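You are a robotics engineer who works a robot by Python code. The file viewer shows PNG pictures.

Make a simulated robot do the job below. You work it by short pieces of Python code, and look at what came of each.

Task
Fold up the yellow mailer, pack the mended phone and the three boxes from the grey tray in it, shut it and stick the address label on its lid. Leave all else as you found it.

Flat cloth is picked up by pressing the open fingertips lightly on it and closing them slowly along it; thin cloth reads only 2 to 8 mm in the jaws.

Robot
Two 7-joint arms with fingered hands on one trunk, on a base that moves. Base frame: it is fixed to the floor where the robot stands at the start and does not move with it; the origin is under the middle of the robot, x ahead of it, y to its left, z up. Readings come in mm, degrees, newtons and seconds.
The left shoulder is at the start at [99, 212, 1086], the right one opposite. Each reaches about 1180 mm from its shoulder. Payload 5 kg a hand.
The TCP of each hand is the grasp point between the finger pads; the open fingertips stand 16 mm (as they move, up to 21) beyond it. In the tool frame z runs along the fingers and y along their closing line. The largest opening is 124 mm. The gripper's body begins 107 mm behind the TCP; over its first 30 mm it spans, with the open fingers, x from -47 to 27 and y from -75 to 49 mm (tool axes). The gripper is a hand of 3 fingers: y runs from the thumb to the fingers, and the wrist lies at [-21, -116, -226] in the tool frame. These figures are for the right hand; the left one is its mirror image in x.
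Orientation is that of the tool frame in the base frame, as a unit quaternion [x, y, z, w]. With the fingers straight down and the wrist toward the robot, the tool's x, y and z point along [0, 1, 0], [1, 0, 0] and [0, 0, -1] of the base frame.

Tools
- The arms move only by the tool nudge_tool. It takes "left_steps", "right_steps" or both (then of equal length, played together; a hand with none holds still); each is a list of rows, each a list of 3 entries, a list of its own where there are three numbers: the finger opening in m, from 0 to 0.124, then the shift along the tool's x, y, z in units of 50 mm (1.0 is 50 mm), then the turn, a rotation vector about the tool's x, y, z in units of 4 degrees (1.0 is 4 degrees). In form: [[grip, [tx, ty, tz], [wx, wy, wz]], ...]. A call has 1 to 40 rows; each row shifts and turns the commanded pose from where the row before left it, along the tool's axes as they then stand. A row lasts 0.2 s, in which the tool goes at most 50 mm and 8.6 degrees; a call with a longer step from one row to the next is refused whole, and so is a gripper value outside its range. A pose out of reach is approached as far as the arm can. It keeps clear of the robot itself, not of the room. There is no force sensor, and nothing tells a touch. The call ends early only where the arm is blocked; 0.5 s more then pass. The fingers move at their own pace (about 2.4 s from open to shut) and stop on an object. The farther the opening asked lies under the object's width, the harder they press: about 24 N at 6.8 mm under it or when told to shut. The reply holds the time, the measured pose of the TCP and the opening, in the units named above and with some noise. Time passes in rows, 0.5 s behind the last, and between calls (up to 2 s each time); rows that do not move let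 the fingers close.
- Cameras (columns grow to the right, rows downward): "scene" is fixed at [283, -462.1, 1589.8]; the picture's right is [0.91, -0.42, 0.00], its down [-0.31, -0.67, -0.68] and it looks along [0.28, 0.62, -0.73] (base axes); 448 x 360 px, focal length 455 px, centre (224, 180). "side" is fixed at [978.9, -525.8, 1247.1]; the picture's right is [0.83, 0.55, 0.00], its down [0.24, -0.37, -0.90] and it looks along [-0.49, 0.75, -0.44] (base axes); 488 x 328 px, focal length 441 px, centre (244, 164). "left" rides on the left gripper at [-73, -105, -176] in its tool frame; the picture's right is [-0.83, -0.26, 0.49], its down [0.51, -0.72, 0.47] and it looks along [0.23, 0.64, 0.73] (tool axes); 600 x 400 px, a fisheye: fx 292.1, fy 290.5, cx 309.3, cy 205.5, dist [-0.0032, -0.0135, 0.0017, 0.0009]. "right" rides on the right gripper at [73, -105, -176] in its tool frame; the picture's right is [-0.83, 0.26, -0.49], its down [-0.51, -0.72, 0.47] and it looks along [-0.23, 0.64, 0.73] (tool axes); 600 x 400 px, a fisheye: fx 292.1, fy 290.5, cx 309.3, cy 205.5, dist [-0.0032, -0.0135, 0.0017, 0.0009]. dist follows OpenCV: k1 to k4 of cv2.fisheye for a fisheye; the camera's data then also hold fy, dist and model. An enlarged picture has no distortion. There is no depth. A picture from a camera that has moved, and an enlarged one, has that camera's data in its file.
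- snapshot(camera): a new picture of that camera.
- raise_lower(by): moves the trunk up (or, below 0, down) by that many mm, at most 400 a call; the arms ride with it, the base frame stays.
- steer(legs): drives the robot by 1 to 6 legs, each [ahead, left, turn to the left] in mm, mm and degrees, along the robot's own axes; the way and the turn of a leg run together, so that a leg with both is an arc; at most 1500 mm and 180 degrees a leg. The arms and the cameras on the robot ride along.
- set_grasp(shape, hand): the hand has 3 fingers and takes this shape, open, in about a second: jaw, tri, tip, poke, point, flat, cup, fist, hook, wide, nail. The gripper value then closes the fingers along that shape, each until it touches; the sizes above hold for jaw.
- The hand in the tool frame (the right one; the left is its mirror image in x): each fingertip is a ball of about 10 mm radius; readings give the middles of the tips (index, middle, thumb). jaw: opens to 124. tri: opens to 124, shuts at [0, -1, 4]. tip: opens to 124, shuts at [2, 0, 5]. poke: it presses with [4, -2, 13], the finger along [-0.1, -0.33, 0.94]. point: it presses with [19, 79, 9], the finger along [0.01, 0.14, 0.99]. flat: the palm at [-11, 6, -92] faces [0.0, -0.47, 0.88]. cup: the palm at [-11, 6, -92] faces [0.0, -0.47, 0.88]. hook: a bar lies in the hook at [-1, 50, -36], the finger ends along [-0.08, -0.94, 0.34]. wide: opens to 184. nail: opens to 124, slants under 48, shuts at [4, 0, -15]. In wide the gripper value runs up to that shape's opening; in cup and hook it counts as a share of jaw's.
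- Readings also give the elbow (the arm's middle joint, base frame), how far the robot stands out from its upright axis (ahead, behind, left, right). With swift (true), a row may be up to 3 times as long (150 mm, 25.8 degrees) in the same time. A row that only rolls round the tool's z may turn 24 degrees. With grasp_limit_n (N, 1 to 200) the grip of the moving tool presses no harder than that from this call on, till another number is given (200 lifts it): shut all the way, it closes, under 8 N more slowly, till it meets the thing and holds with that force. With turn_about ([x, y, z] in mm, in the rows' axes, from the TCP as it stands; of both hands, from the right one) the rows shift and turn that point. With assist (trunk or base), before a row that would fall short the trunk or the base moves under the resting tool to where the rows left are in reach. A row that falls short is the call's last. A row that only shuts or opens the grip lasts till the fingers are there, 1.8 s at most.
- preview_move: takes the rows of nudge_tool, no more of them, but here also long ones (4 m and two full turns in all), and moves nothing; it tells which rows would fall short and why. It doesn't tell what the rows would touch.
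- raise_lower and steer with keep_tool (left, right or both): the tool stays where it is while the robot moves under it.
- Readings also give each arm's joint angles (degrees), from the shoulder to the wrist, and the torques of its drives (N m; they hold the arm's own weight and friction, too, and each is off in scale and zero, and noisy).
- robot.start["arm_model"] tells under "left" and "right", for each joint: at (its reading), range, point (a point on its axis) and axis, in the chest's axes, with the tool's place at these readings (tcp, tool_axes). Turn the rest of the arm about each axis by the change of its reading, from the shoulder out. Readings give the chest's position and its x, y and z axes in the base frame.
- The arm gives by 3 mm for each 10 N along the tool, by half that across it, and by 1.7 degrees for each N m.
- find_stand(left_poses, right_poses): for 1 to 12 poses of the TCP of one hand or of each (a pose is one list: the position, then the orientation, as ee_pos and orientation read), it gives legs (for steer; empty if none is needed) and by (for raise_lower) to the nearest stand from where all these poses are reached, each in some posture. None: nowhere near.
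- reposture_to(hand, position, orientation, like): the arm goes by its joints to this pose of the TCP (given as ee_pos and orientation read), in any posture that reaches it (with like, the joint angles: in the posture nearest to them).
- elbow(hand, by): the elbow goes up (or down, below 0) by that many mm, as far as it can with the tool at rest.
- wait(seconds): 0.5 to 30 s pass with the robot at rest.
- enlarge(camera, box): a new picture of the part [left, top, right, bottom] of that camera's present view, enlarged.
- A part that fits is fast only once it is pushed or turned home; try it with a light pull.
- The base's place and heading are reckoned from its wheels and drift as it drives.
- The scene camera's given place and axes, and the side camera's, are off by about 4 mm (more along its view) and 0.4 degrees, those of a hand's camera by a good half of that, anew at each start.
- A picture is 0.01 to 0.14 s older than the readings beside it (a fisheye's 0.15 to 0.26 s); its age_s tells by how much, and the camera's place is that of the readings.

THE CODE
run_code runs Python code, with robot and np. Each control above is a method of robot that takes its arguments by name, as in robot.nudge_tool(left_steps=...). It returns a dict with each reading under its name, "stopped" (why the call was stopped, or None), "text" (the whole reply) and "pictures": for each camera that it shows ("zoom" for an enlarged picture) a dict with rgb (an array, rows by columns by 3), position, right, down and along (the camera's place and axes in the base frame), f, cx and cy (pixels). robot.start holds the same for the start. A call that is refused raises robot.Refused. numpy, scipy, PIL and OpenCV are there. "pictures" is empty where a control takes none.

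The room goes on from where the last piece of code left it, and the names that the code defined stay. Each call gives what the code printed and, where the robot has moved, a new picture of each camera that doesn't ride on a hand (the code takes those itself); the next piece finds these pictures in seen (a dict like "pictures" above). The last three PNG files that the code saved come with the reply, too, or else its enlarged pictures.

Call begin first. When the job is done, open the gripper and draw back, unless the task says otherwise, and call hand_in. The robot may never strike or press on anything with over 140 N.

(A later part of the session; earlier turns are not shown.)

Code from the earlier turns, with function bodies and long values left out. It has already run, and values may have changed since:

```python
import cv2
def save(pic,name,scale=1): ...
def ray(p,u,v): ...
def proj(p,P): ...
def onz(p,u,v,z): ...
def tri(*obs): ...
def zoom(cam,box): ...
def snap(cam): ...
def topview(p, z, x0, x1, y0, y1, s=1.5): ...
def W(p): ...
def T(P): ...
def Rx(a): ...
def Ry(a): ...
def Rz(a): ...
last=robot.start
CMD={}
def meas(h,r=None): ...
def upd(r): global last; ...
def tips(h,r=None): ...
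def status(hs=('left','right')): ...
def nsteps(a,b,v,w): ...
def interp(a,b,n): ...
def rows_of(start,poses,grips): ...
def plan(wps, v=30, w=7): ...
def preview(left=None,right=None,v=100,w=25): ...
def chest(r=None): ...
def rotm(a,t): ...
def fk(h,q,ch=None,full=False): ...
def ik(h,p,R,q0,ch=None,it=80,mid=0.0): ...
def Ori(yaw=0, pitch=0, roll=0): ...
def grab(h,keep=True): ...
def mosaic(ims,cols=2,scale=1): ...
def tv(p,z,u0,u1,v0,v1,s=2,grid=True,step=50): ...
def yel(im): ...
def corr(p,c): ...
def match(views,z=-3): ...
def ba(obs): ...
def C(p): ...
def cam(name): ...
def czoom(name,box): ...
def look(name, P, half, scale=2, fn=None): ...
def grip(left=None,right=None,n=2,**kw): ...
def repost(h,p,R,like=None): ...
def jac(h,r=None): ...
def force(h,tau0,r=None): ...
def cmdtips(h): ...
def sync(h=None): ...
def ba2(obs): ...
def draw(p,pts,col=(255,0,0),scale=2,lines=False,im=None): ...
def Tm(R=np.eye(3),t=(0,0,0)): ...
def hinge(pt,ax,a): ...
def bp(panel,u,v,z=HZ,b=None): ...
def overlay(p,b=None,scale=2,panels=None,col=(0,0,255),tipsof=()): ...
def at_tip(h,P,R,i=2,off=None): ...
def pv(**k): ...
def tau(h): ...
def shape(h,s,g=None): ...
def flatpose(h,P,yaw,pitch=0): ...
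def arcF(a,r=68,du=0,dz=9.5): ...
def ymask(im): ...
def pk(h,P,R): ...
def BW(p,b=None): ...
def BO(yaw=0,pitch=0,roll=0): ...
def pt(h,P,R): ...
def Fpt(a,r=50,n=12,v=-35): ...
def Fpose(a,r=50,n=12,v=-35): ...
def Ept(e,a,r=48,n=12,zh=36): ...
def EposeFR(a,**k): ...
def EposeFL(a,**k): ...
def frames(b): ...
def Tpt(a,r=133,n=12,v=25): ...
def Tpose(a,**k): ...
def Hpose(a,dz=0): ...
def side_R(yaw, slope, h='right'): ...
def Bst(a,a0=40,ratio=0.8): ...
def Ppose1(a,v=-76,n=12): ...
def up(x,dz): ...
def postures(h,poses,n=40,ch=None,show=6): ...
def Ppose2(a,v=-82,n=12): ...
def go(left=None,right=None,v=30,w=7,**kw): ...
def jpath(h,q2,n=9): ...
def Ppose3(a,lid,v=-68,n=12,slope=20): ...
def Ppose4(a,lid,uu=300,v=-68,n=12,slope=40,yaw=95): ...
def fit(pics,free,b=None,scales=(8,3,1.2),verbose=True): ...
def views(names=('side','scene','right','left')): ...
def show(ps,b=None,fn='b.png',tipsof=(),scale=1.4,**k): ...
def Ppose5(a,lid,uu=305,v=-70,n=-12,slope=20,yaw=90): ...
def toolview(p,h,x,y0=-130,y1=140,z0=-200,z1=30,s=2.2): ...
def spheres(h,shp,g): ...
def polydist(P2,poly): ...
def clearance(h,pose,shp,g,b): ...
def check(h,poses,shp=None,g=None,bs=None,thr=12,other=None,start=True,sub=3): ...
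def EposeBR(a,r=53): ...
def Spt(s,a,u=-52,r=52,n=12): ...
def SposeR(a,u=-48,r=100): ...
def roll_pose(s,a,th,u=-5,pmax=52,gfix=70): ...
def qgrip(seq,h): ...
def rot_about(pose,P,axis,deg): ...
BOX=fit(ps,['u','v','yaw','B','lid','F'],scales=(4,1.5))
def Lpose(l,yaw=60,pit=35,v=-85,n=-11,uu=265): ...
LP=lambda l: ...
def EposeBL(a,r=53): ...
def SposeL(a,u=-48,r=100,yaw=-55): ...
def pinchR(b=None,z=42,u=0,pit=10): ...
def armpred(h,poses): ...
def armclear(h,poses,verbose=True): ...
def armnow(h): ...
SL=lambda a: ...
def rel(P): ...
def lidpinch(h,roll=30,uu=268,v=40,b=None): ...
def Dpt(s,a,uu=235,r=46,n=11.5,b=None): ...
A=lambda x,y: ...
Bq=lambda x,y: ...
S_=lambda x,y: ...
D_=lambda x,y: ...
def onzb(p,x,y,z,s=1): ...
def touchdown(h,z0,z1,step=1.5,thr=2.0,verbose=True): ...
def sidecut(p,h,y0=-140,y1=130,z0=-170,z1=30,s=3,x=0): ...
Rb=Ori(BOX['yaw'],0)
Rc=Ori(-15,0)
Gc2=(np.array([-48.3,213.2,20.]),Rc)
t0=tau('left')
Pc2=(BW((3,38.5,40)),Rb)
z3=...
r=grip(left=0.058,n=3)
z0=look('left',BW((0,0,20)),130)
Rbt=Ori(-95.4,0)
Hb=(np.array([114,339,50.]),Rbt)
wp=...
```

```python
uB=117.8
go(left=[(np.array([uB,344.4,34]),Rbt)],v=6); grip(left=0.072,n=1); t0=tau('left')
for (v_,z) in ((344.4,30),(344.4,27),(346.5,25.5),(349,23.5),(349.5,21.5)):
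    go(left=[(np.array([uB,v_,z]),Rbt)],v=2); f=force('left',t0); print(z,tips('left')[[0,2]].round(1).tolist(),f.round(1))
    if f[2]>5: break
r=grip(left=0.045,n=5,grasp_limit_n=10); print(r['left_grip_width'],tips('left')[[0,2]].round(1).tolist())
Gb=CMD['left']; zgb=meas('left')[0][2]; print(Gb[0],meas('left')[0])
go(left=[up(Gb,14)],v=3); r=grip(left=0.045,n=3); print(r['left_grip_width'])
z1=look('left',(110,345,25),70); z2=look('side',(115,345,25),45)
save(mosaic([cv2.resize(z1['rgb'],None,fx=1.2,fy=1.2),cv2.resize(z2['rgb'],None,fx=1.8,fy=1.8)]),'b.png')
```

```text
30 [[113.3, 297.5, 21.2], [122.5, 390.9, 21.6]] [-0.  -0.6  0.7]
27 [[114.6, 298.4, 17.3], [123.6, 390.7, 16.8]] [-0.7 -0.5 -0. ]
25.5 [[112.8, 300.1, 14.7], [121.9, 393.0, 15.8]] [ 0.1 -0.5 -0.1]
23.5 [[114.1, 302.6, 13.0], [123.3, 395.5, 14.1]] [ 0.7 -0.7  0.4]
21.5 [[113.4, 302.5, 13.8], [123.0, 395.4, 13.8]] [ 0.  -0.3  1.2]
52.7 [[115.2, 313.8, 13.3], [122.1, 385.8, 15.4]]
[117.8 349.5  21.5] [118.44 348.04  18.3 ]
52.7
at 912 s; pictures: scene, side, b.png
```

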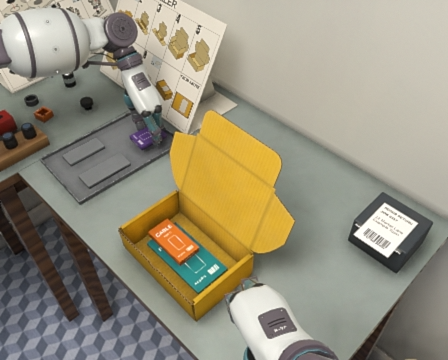

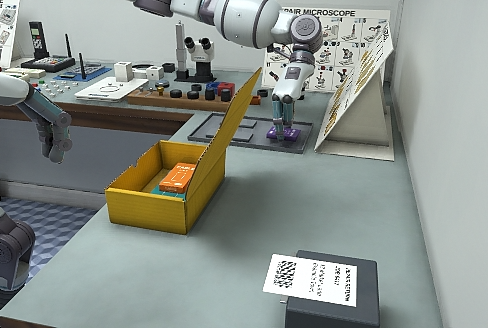

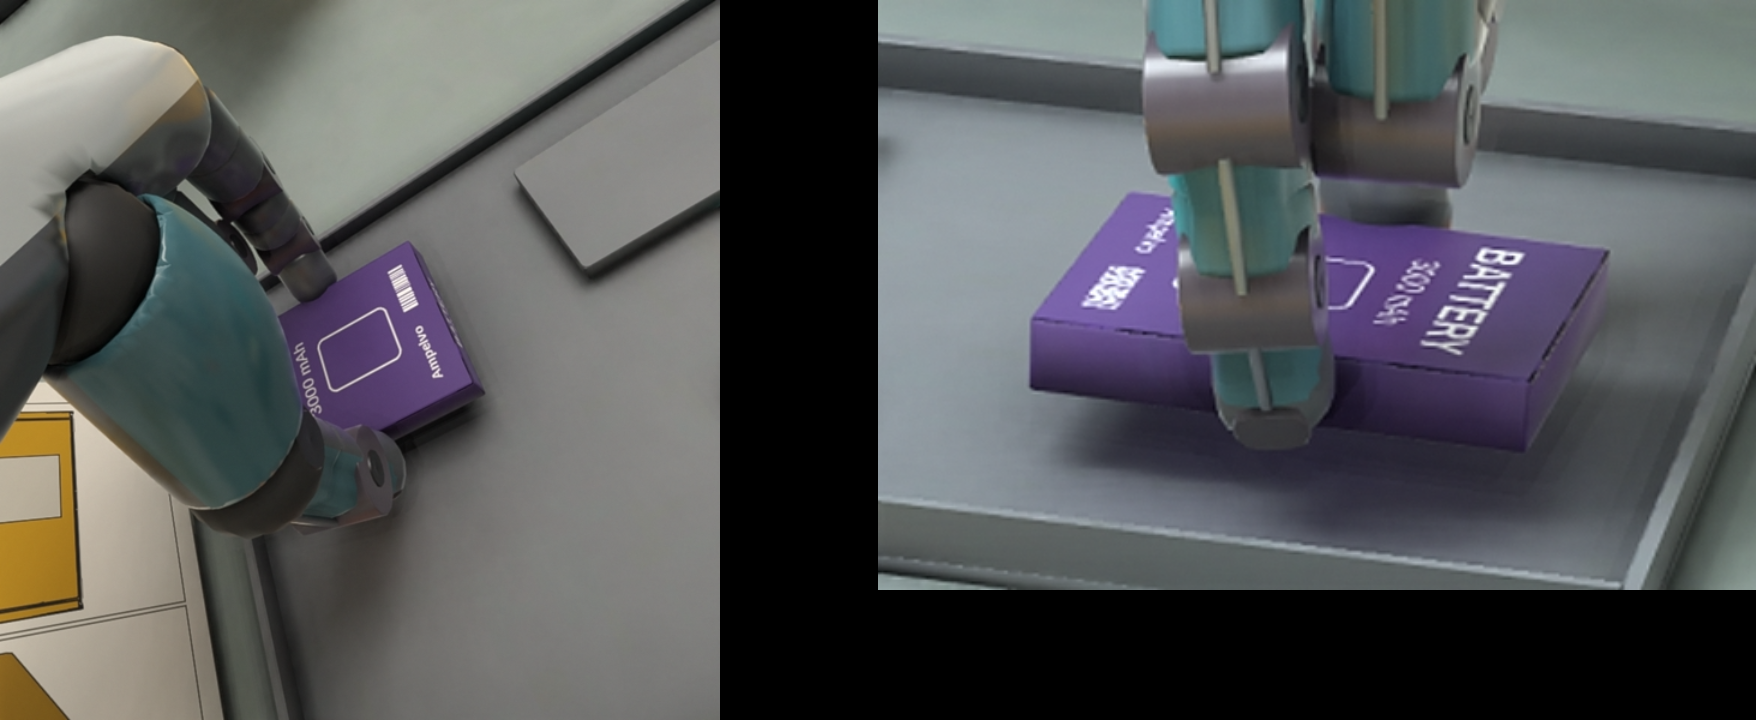

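```python
Pb=(BW((3,-55,40)),Rb)
wp=[(np.array([100,345,75.]),Rbt),(np.array([-20,310,110.]),Ori(-55,0)),(np.array([-60,190,120.]),Ori(-10,0)),(np.r_[Pb[0][:2],120],Rb),(np.r_[Pb[0][:2],62],Rb)]
check('left',wp,'jaw',0.053,thr=25); armclear('left',wp)
if pv(left=wp+[Pb]):
    go(left=wp,v=15,w=3.5); robot.wait(seconds=0.5); r=grip(left=0.045,n=1); print(r['left_grip_width'],[rel(t) for t in tips('left')])
    z1=look('left',BW((0,-30,35)),90); z3=look('scene',BW((0,-10,30)),100)
    save(mosaic([cv2.resize(z1['rgb'],None,fx=1.2,fy=1.2),cv2.resize(z3['rgb'],None,fx=1.9,fy=1.9)]),'b.png')
```

```text
left clearances <25: {'lid': (7.8, 'mid1', 4), 'B': (8.4, 'mid1', 4)}
left arm clearance (82, 'card3', 1, 0) joint margin 20 end q [ 79.  25. -80. 112.  23. -89.  79.] elbow [-264.  411.  260.]
every row is in reach
52.7 [array([ 37.6, -55.6,  53.6]), array([  0.1, -42.2, 129.6]), array([-34.9, -55.5,  54.9])]
at 924 s; pictures: scene, side, b.png
```

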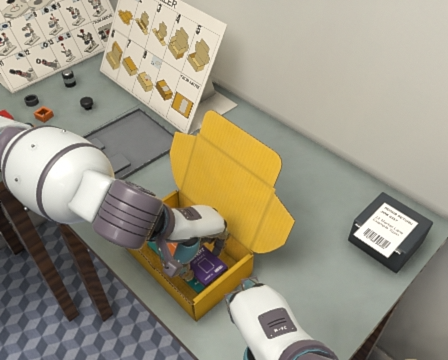

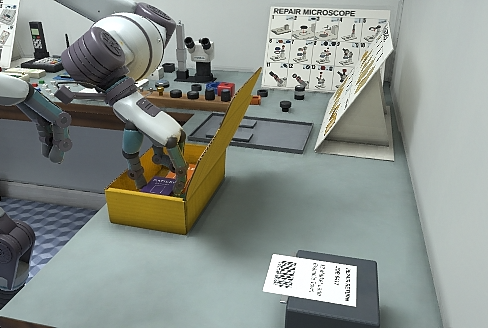

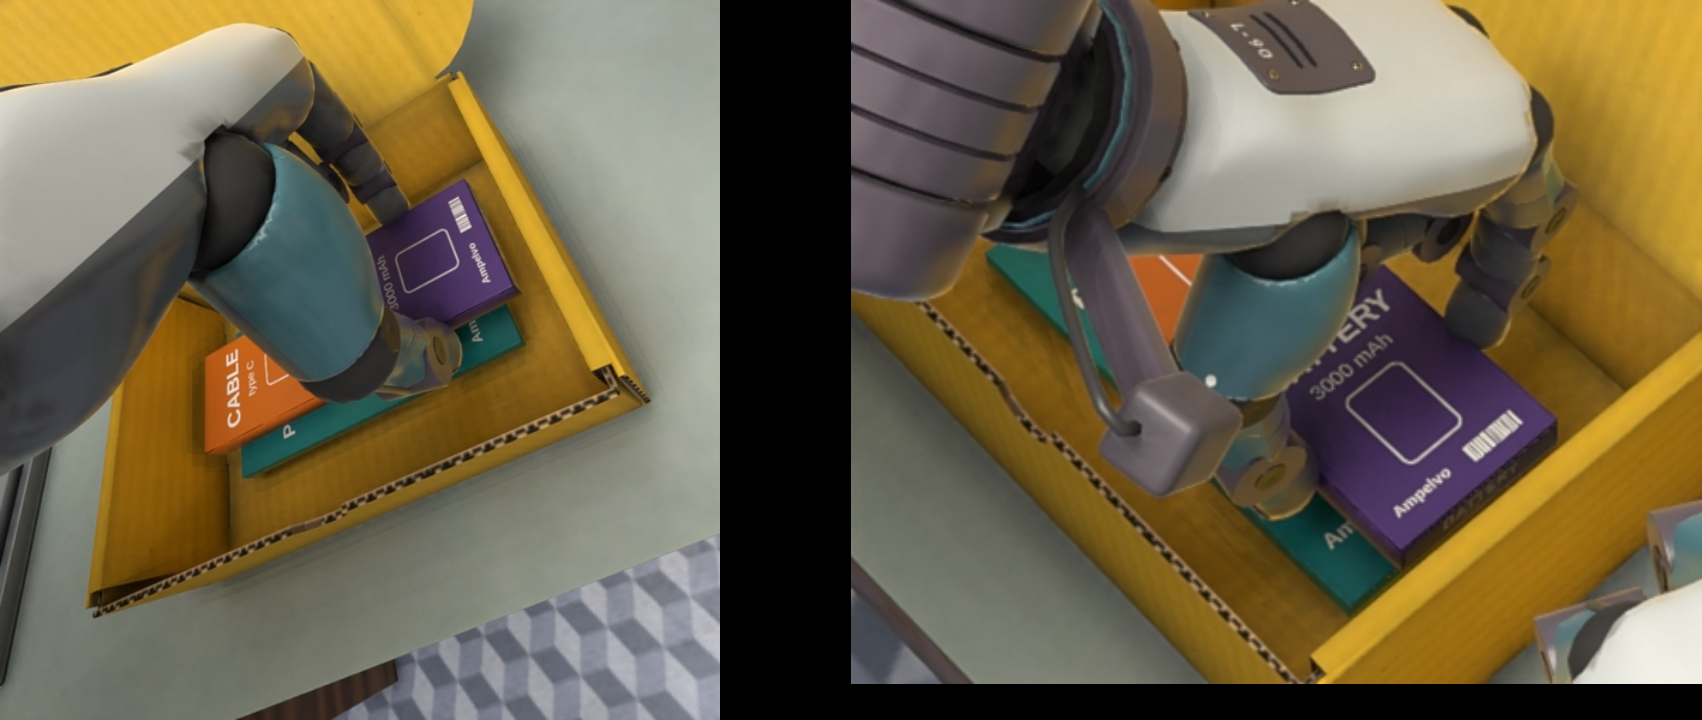

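```python
ce=[rel(onzb(z0,x,y,35,1.3)) for x,y in ((226,188),(250,238))]; be=[rel(onzb(z1,x,y,54.3,1.2)) for x,y in ((465,180),(515,286))]
print('cable end',ce,'battery far end',be, 'cable other end',[rel(onzb(z1,x,y,35,1.2)) for x,y in ((205,356),(205,451))])
gap=np.mean([c[1] for c in ce])-(np.mean([c[1] for c in be])+77.4); print('gap',gap)
dvb=float(np.clip(gap-3.0,-4,4))
Pb=(BW((3,-55+dvb,40)),Rb); go(left=[(np.r_[Pb[0][:2],58],Rb)],v=4)
touchdown('left',43,34,thr=2.5); print([rel(t) for t in tips('left')])
go(left=[up(CMD['left'],1.5)],v=2)
r=grip(left=0.045,n=2,grasp_limit_n=2); r=grip(left=0.064,n=3)
go(left=[(np.r_[Pb[0][:2],55],Rb)],v=6); go(left=[(np.r_[Pb[0][:2],125],Rb),(np.array([-110,150,170.]),Ori(-30,0))],v=16,grasp_limit_n=200)
z1=look('left',BW((0,0,30)),130); z3=look('scene',BW((0,0,30)),110)
save(mosaic([cv2.resize(z1['rgb'],None,fx=1.3,fy=1.3),cv2.resize(z3['rgb'],None,fx=1.9,fy=1.9)]),'b.png')
```

```text
cable end [array([ 22.7, -14.6,  35. ]), array([-27.6, -12.4,  35. ])] battery far end [array([ 26.5, -96.6,  54.3]), array([-30. , -97.4,  54.3])] cable other end [array([24.7, 86.5, 35. ]), array([-25.4,  85.8,  35. ])]
gap 6.099999999999994
41.5 meas 38.0 de 0.6 f [-0.6  0.8  1. ]
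40.0 meas 36.0 de 0.1 f [-0.5  1.2  0.6]
38.5 meas 33.5 de -0.9 f [-0.3  0.7  0.6]
37.0 meas 33.1 de 0.2 f [-0.7  1.2  3.1]
35.5 meas 33.0 de 1.6 f [-1.3  1.3  6.3]
[array([ 37.2, -52.2,  27.8]), array([ -0.1, -38.9, 104. ]), array([-35.3, -52.2,  29.3])]
at 936 s; pictures: scene, side, b.png
```

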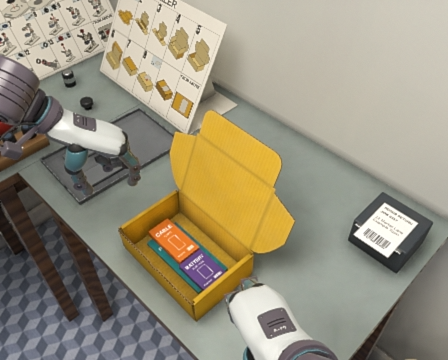

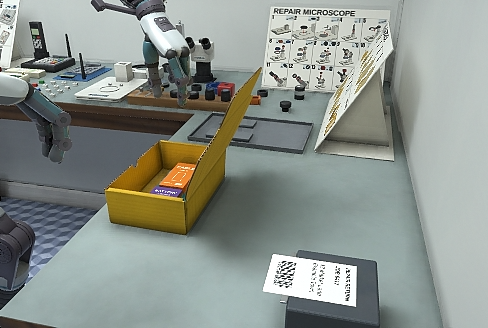

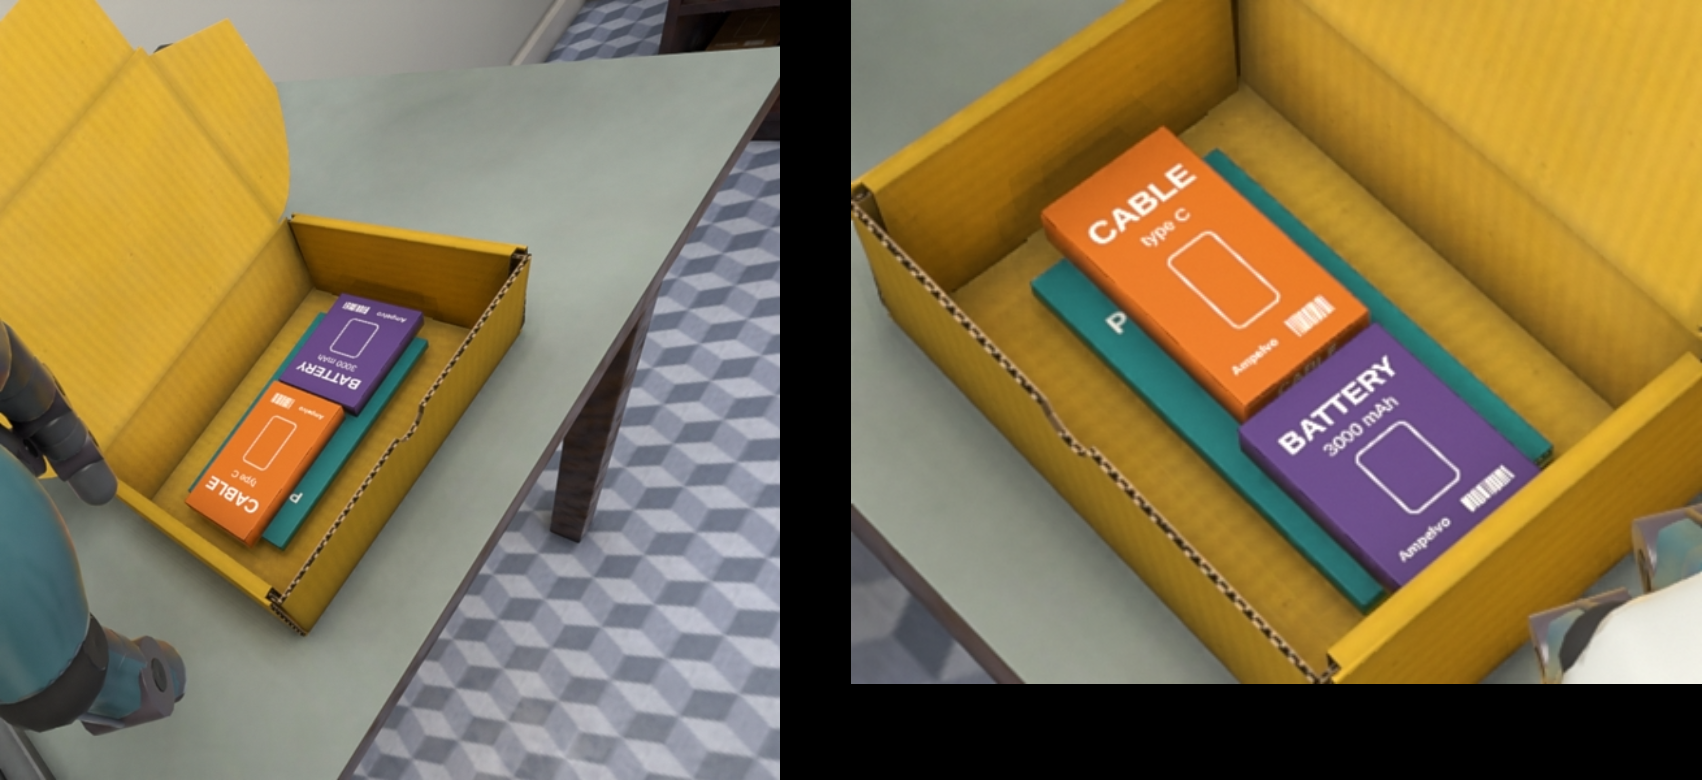

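```python
ps=views(); b=fit(ps,['lid','B','u','v','yaw']); BOX.update(b)
PR=lidpinch('right',40,uu=268,v=72)
preR=(PR[0]-PR[1][:,2]*95,PR[1],0.04)
print(PR[0].round(),PR[1].round(2))
check('right',[preR,(PR[0],PR[1],0.04)],'jaw',0.04,thr=20); check('right',[PR],'jaw',0.003,thr=20,start=False)
armclear('right',[preR,PR]); pv(right=[preR,PR])
def Dpose(s,a,pit=15,yaws=(95,76,74),uu=232,r=46):
    h='left' if s=='L' else 'right'; sg=-1 if s=='L' else 1
    return pt(h,Dpt(s,a,uu,r),BO(sg*np.interp(a,[0,90,135],yaws),pit))
As=[-20,0,30,60,90,115,137]
for pit,yaws in [(15,(95,76,74)),(35,(100,80,70)),(45,(100,75,60))]:
    seq=[Dpose('L',a,pit,yaws) for a in As]
    print(pit,yaws,seq[0][0].round(),seq[-1][0].round())
    check('left',seq,'point',0,bs=[{**BOX,'dL':max(a,0)} for a in As],other=(PR,'jaw',0.003),start=False,thr=20)
    armclear('left',seq)
```

```text
{'lid': -24.0, 'B': 89.1, 'u': -59.8, 'v': 7.4, 'yaw': -1.6} inliers 0.62
[ 67. -71. 187.] [[ 0.29  0.91 -0.3 ]
 [ 0.76 -0.03  0.65]
 [ 0.58 -0.42 -0.69]]
right clearances <20: {'tuck': (18.0, 'idxtip', 1), 'lid': (17.8, 'idxtip', 1), 'dR': (18.6, 'midtip', 1)}
right clearances <20: {'lid': (-0.0, 'idxtip', 0), 'tuck': (6.1, 'thb2', 0), 'dR': (13.5, 'midtip', 0)}
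right arm clearance (245, 'table', 0.4, 1) joint margin 23 end q [ 72.  40. -45.  95.  73. -72.  61.] elbow [-332. -472.  274.]
every row is in reach
15 (95, 76, 74) [108. 220. 120.] [ 19. 161. 148.]
left clearances <20: {'dL': (-10.1, 'idx1', 1)}
left arm clearance (88, 'card3', 1, 0) joint margin 21 end q [ 84.  53. -71.  97. 109. -47. -49.] elbow [-355.  599.  363.]
35 (100, 80, 70) [112. 206.  96.] [ 17. 150. 124.]
left clearances <20: {'dL': (-3.3, 'idx2', 1)}
left arm clearance (41, 'card2', 1, 0) joint margin 21 end q [ 68.  53. -60.  95. 131. -37. -74.] elbow [-405.  604.  299.]
45 (100, 75, 60) [110. 197.  86.] [ 10. 141. 114.]
left clearances <20: {'dL': (-1.2, 'idx2', 1), 'card2': (-12.3, 'wrist', 0)}
left arm clearance (9, 'card2', 1, 0) joint margin 18 end q [ 55.  53. -51. 100. 141. -24. -87.] elbow [-453.  604.  256.]
at 936 s; pictures: scene, side
```

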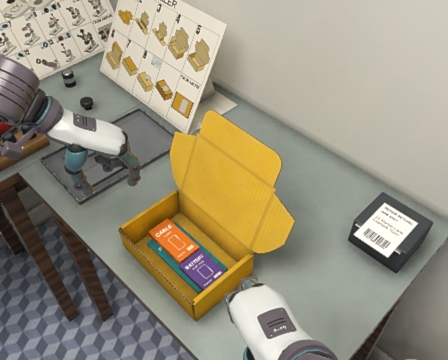

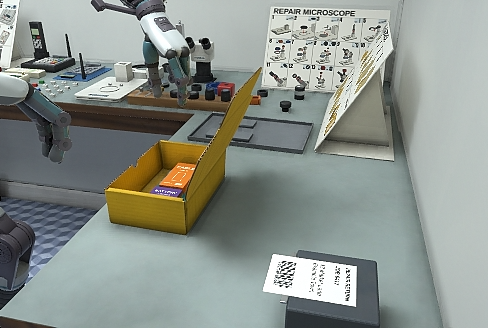

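```python
BOX.update(B=87.5,lid=-22.3)
PR=lidpinch('right',40,uu=268,v=72)
preR=(PR[0]-PR[1][:,2]*105,PR[1],0.04)
wp=[(np.array([-90,-230,260.]),Ori(30,-10),0.04),preR]
check('right',wp+[(PR[0],PR[1],0.04)],thr=20)
if pv(right=wp+[PR]):
    go(right=wp,v=25,w=5); go(right=[(PR[0],PR[1],0.04)],v=12); status(('right',))
    ps=views(); show(ps,tipsof=('right',))
```

```text
right clearances <20: {'tuck': (18.0, 'idxtip', 2), 'lid': (17.8, 'idxtip', 2), 'dR': (18.6, 'midtip', 2)}
every row is in reach
right pos [ 67.   -73.74 187.2 ] err [-1.6  -2.95  0.47] rerr [-0.19  0.04  0.32] grip 40.3 jaw
   joints [68.4, 37.1, -38.6, 94.7, 69.6, -76.7, 58.8] elbow [-339. -452.  252.]
at 943 s; pictures: scene, side, b.png
```

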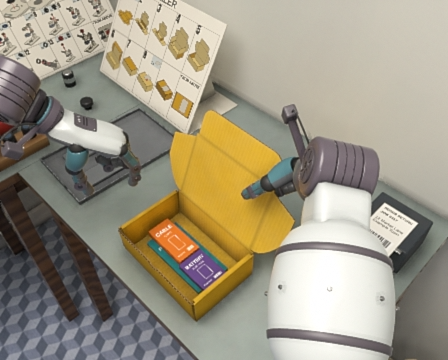

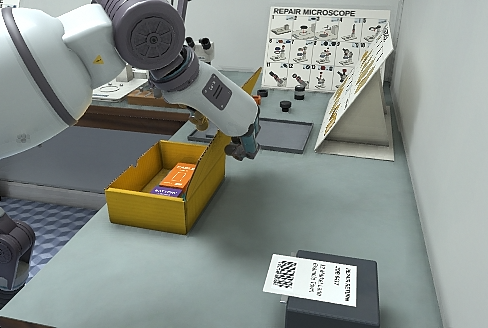

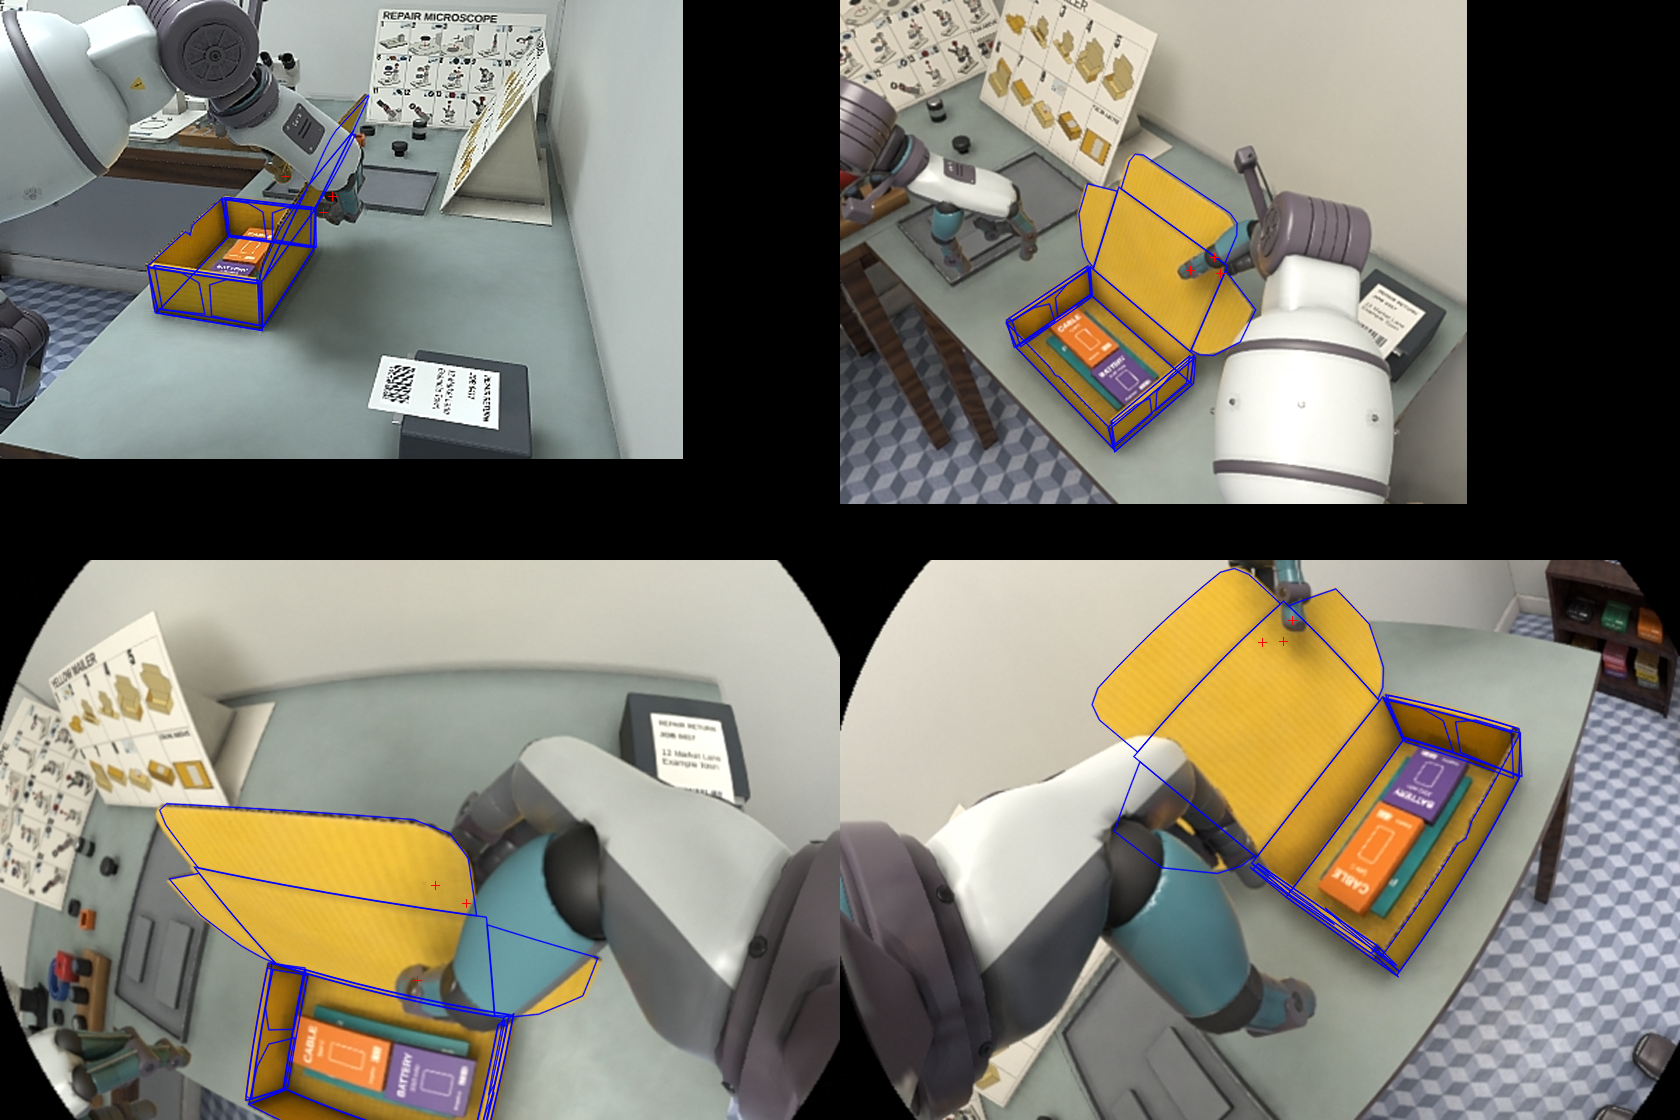

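```python
grip(right=0.010,n=3)
seq=[lidpinch('right',40,uu=268,v=72,b={**BOX,'lid':l}) for l in (-16,-10,-5,0)]
if pv(right=seq):
    go(right=seq,v=8,w=3); r=grip(right=0.0,n=3,grasp_limit_n=20); print(r['right_grip_width'])
    BOX['lid']=0
    shape('left','point')
    ps=views(); b=fit(ps,['lid','B','u','v','yaw']); show(ps,b,tipsof=('right',))
    for pit,yaws in [(15,(95,76,74)),(30,(98,80,70)),(40,(100,75,60))]:
        seq=[Dpose('L',a,pit,yaws) for a in As]
        print(pit,yaws,seq[0][0].round(),seq[-1][0].round())
        check('left',seq,'point',0,bs=[{**BOX,'dL':max(a,0)} for a in As],start=False,thr=20)
        armclear('left',seq)
```

```text
every row is in reach
6.0
left point 0.0 [[-19.5, 77.7, 0.3], [13.5, -9.4, -69.1], [-23.0, 38.6, -32.6]]
{'lid': -1.7, 'B': 88.2, 'u': -61.2, 'v': 6.4, 'yaw': -1.8} inliers 0.57
15 (95, 76, 74) [ 79. 220. 138.] [-16. 162. 141.]
left clearances <20: {'dL': (-0.5, 'idxtip', 5)}
left arm clearance (122, 'card3', 1, 0) joint margin 20 end q [ 83.  56. -72. 103. 108. -44. -47.] elbow [-375.  618.  369.]
30 (98, 80, 70) [ 82. 211. 120.] [-19. 155. 123.]
left clearances <20: {'dL': (-0.4, 'idxtip', 5)}
left arm clearance (91, 'card3', 1, 0) joint margin 20 end q [ 71.  58. -66. 102. 125. -33. -66.] elbow [-416.  627.  329.]
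40 (100, 75, 60) [ 82. 203. 109.] [-28. 146. 112.]
left clearances <20: {'dL': (-0.3, 'idxtip', 5)}
left arm clearance (56, 'card2', 1, 0) joint margin 20 end q [ 59.  59. -59. 107. 137. -19. -80.] elbow [-460.  633.  296.]
at 951 s; pictures: scene, side, b.png
```

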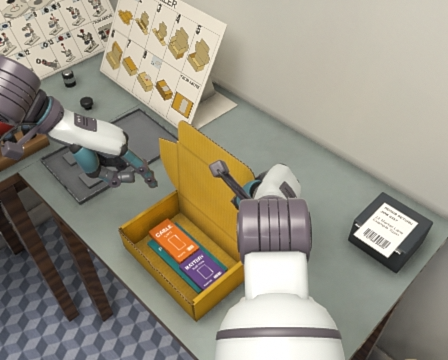

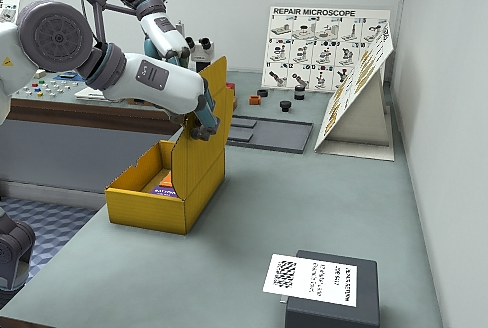

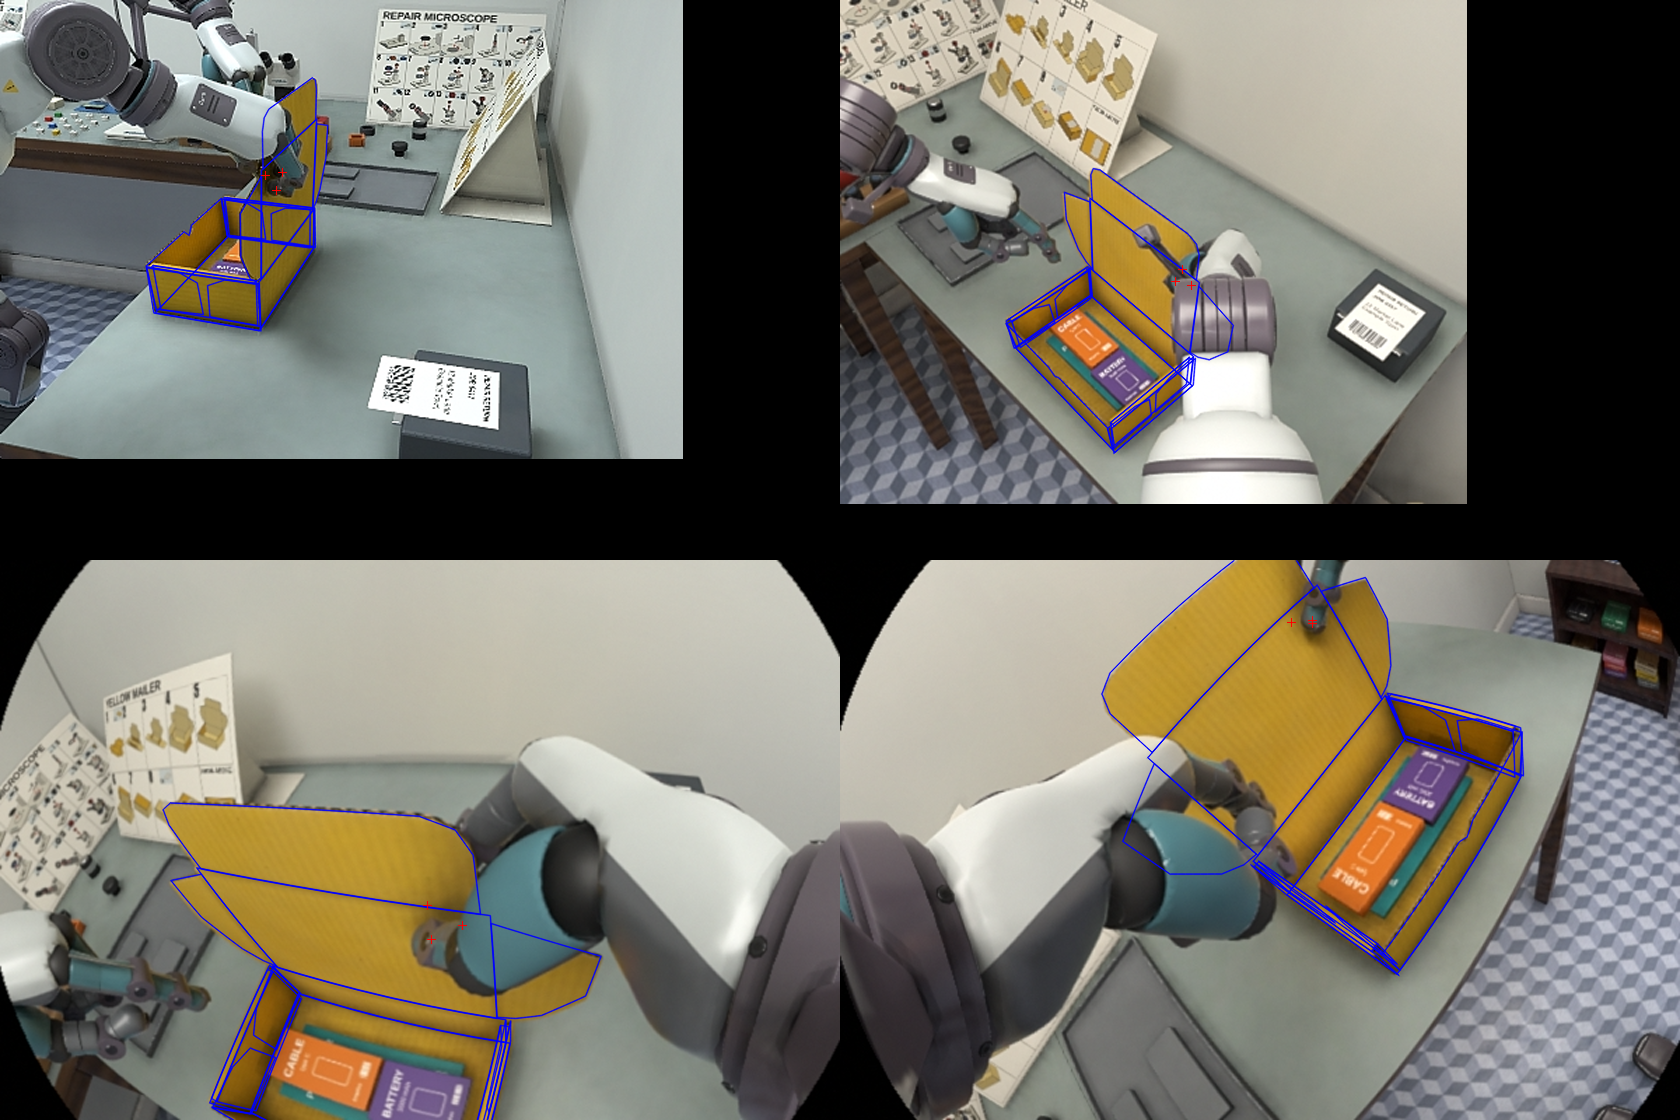

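```python
BOX.update(u=-60.5,v=6.8,yaw=-1.7,B=88,lid=-1.2)
du=Rz(BOX['yaw'])@np.array([1.,0,0]); dv=Rz(BOX['yaw'])@np.array([0,1.,0])
DL=lambda a: Dpose('L',a,20,(95,78,74))
D0=DL(-18)
wp=[(np.array([-70,285,165.]),Ori(-75,15)),(D0[0]+dv*55,D0[1]),D0]
check('left',wp,thr=25); armclear('left',wp)
seq=[DL(a) for a in (0,15,30,45,60,75,90)]
if pv(left=wp+seq+[DL(115),DL(138)]):
    go(left=wp[:2],v=25,w=5); go(left=wp[2:],v=12); go(left=seq,v=7); status()
    BOX['dL']=90
    ps=views(); show(ps,tipsof=('left',))
```

```text
left clearances <25: {'dL': (14.2, 'idxtip', 2)}
left arm clearance (113, 'card3', 1, 2) joint margin 15 end q [ 86.  43. -69.  69. 128. -74. -85.] elbow [-297.  541.  352.]
every row is in reach
left pos [-16.36 196.9  132.9 ] err [-0.69  0.08 -2.65] rerr [ 0.21  0.22 -0.1 ] grip 119.1 point
   joints [78.4, 57.3, -68.0, 97.6, 120.4, -48.2, -63.8] elbow [-396.  622.  354.]
right pos [ 17.33 -71.39 198.  ] err [-3.35 -1.94 -0.38] rerr [-0.1  -0.13  0.04] grip 6.2 jaw
   joints [56.3, 44.2, -34.8, 114.0, 53.9, -60.5, 61.2] elbow [-417. -503.  225.]
at 961 s; pictures: scene, side, b.png
```

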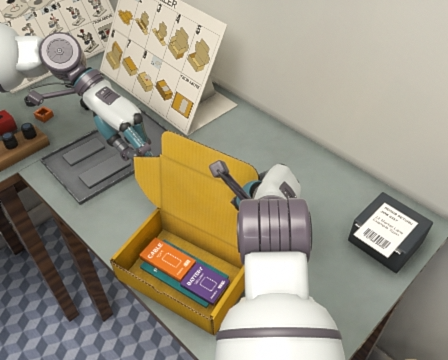

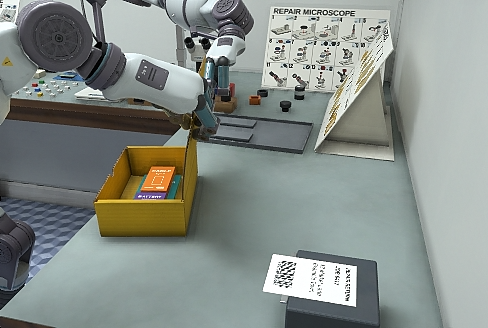

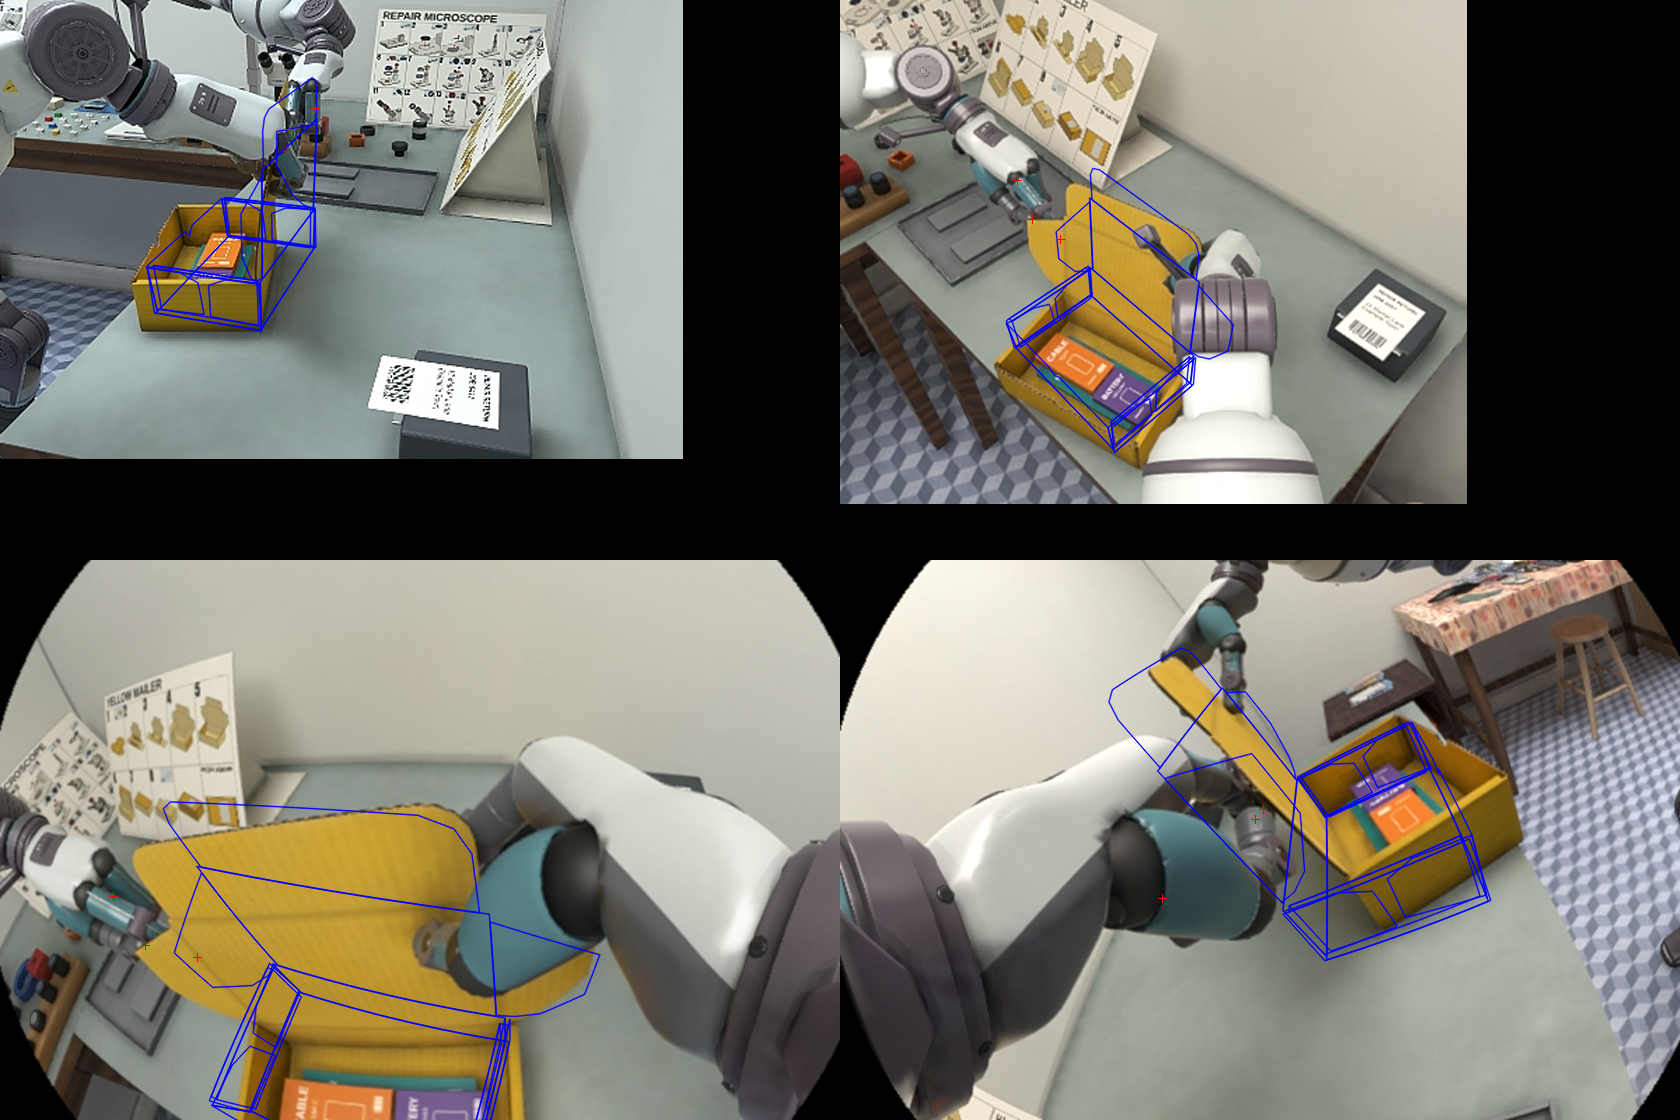

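```python
p,R=CMD['left']
go(left=[(p+[15,25,0],R),(p+[10,80,10],R)],v=12)
b0={**BOX,'u':-82,'v':-14,'yaw':17,'dL':8}
ps=views(); b=fit(ps,['lid','u','v','yaw','dL'],b=b0,scales=(16,8,3,1.2)); show(ps,b,tipsof=('left',))
```

```text
{'lid': -5.8, 'u': -87.1, 'v': -20.0, 'yaw': 12.8, 'dL': 7.8} inliers 0.5
at 963 s; pictures: scene, side, b.png
```

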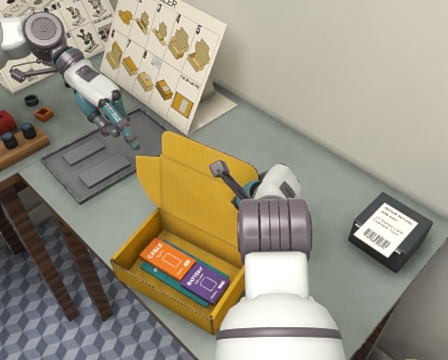

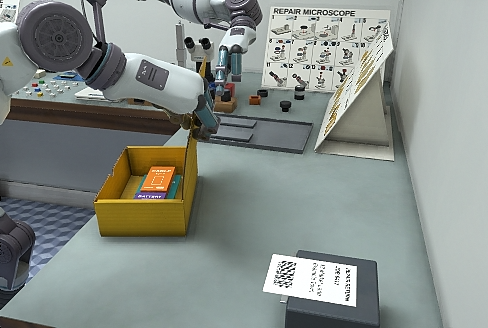

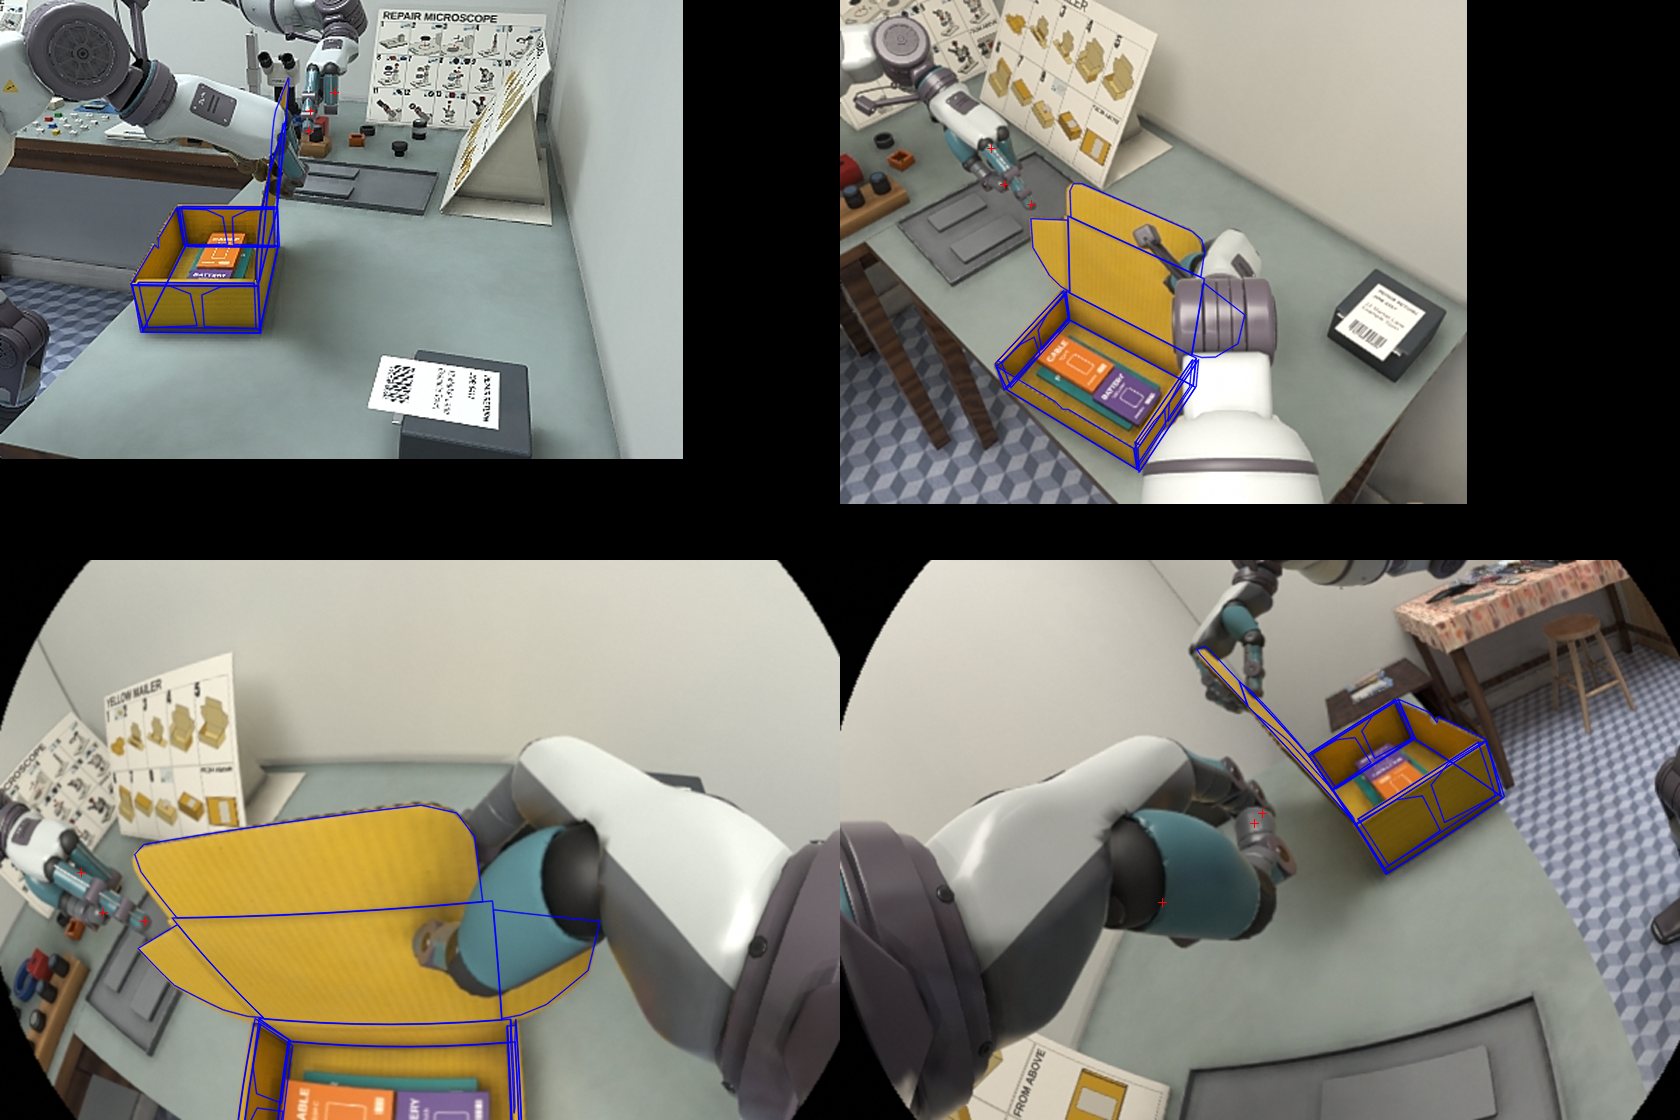

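```python
BOX.update(b)
Rp=Ori(-45,15)
P0=BW((-100,100,28)); P1=BW((-87,100,28))
P2=BW((-87,100,28),{**BOX,'u':-60,'v':5,'yaw':-1})
print(P0,P2)
wp=[(np.array([-130,270,150.]),Ori(-60,15)),pt('left',P0+[-10,10,90],Rp),pt('left',P0,Rp)]
check('left',wp,thr=20); armclear('left',wp+[pt('left',P2,Rp)])
if pv(left=wp+[pt('left',P2,Rp)]):
    go(left=wp[:2],v=25,w=5); go(left=wp[2:],v=14)
    go(left=[pt('left',P1,Rp),pt('left',P2,Rp)],v=6)
    go(left=[pt('left',P2+[-15,0,0],Rp),pt('left',P2+[-25,25,100],Rp)],v=15)
    b0={**BOX,'u':-60,'v':5,'yaw':-1,'lid':-1}
    ps=views(); b=fit(ps,['lid','u','v','yaw','dL'],b=b0,scales=(16,8,3,1.2)); show(ps,b,tipsof=('left',))
```

```text
[-206.77   55.36   28.  ] [-145.24  106.5    28.  ]
left clearances <20: {'F': (12.4, 'idxtip', 2), 'FL': (13.6, 'idx2', 2), 'L': (15.7, 'idx2', 2), 'iL': (19.9, 'idx2', 2)}
left arm clearance (124, 'block', 0.5, 2) joint margin 0 end q [ 60.  68. -76. 128.  19. -27.  41.] elbow [-503.  669.  337.]
every row is in reach
{'lid': -1.2, 'u': -62.5, 'v': 5.4, 'yaw': -0.9, 'dL': 1.8} inliers 0.54
at 974 s; pictures: scene, side, b.png
```

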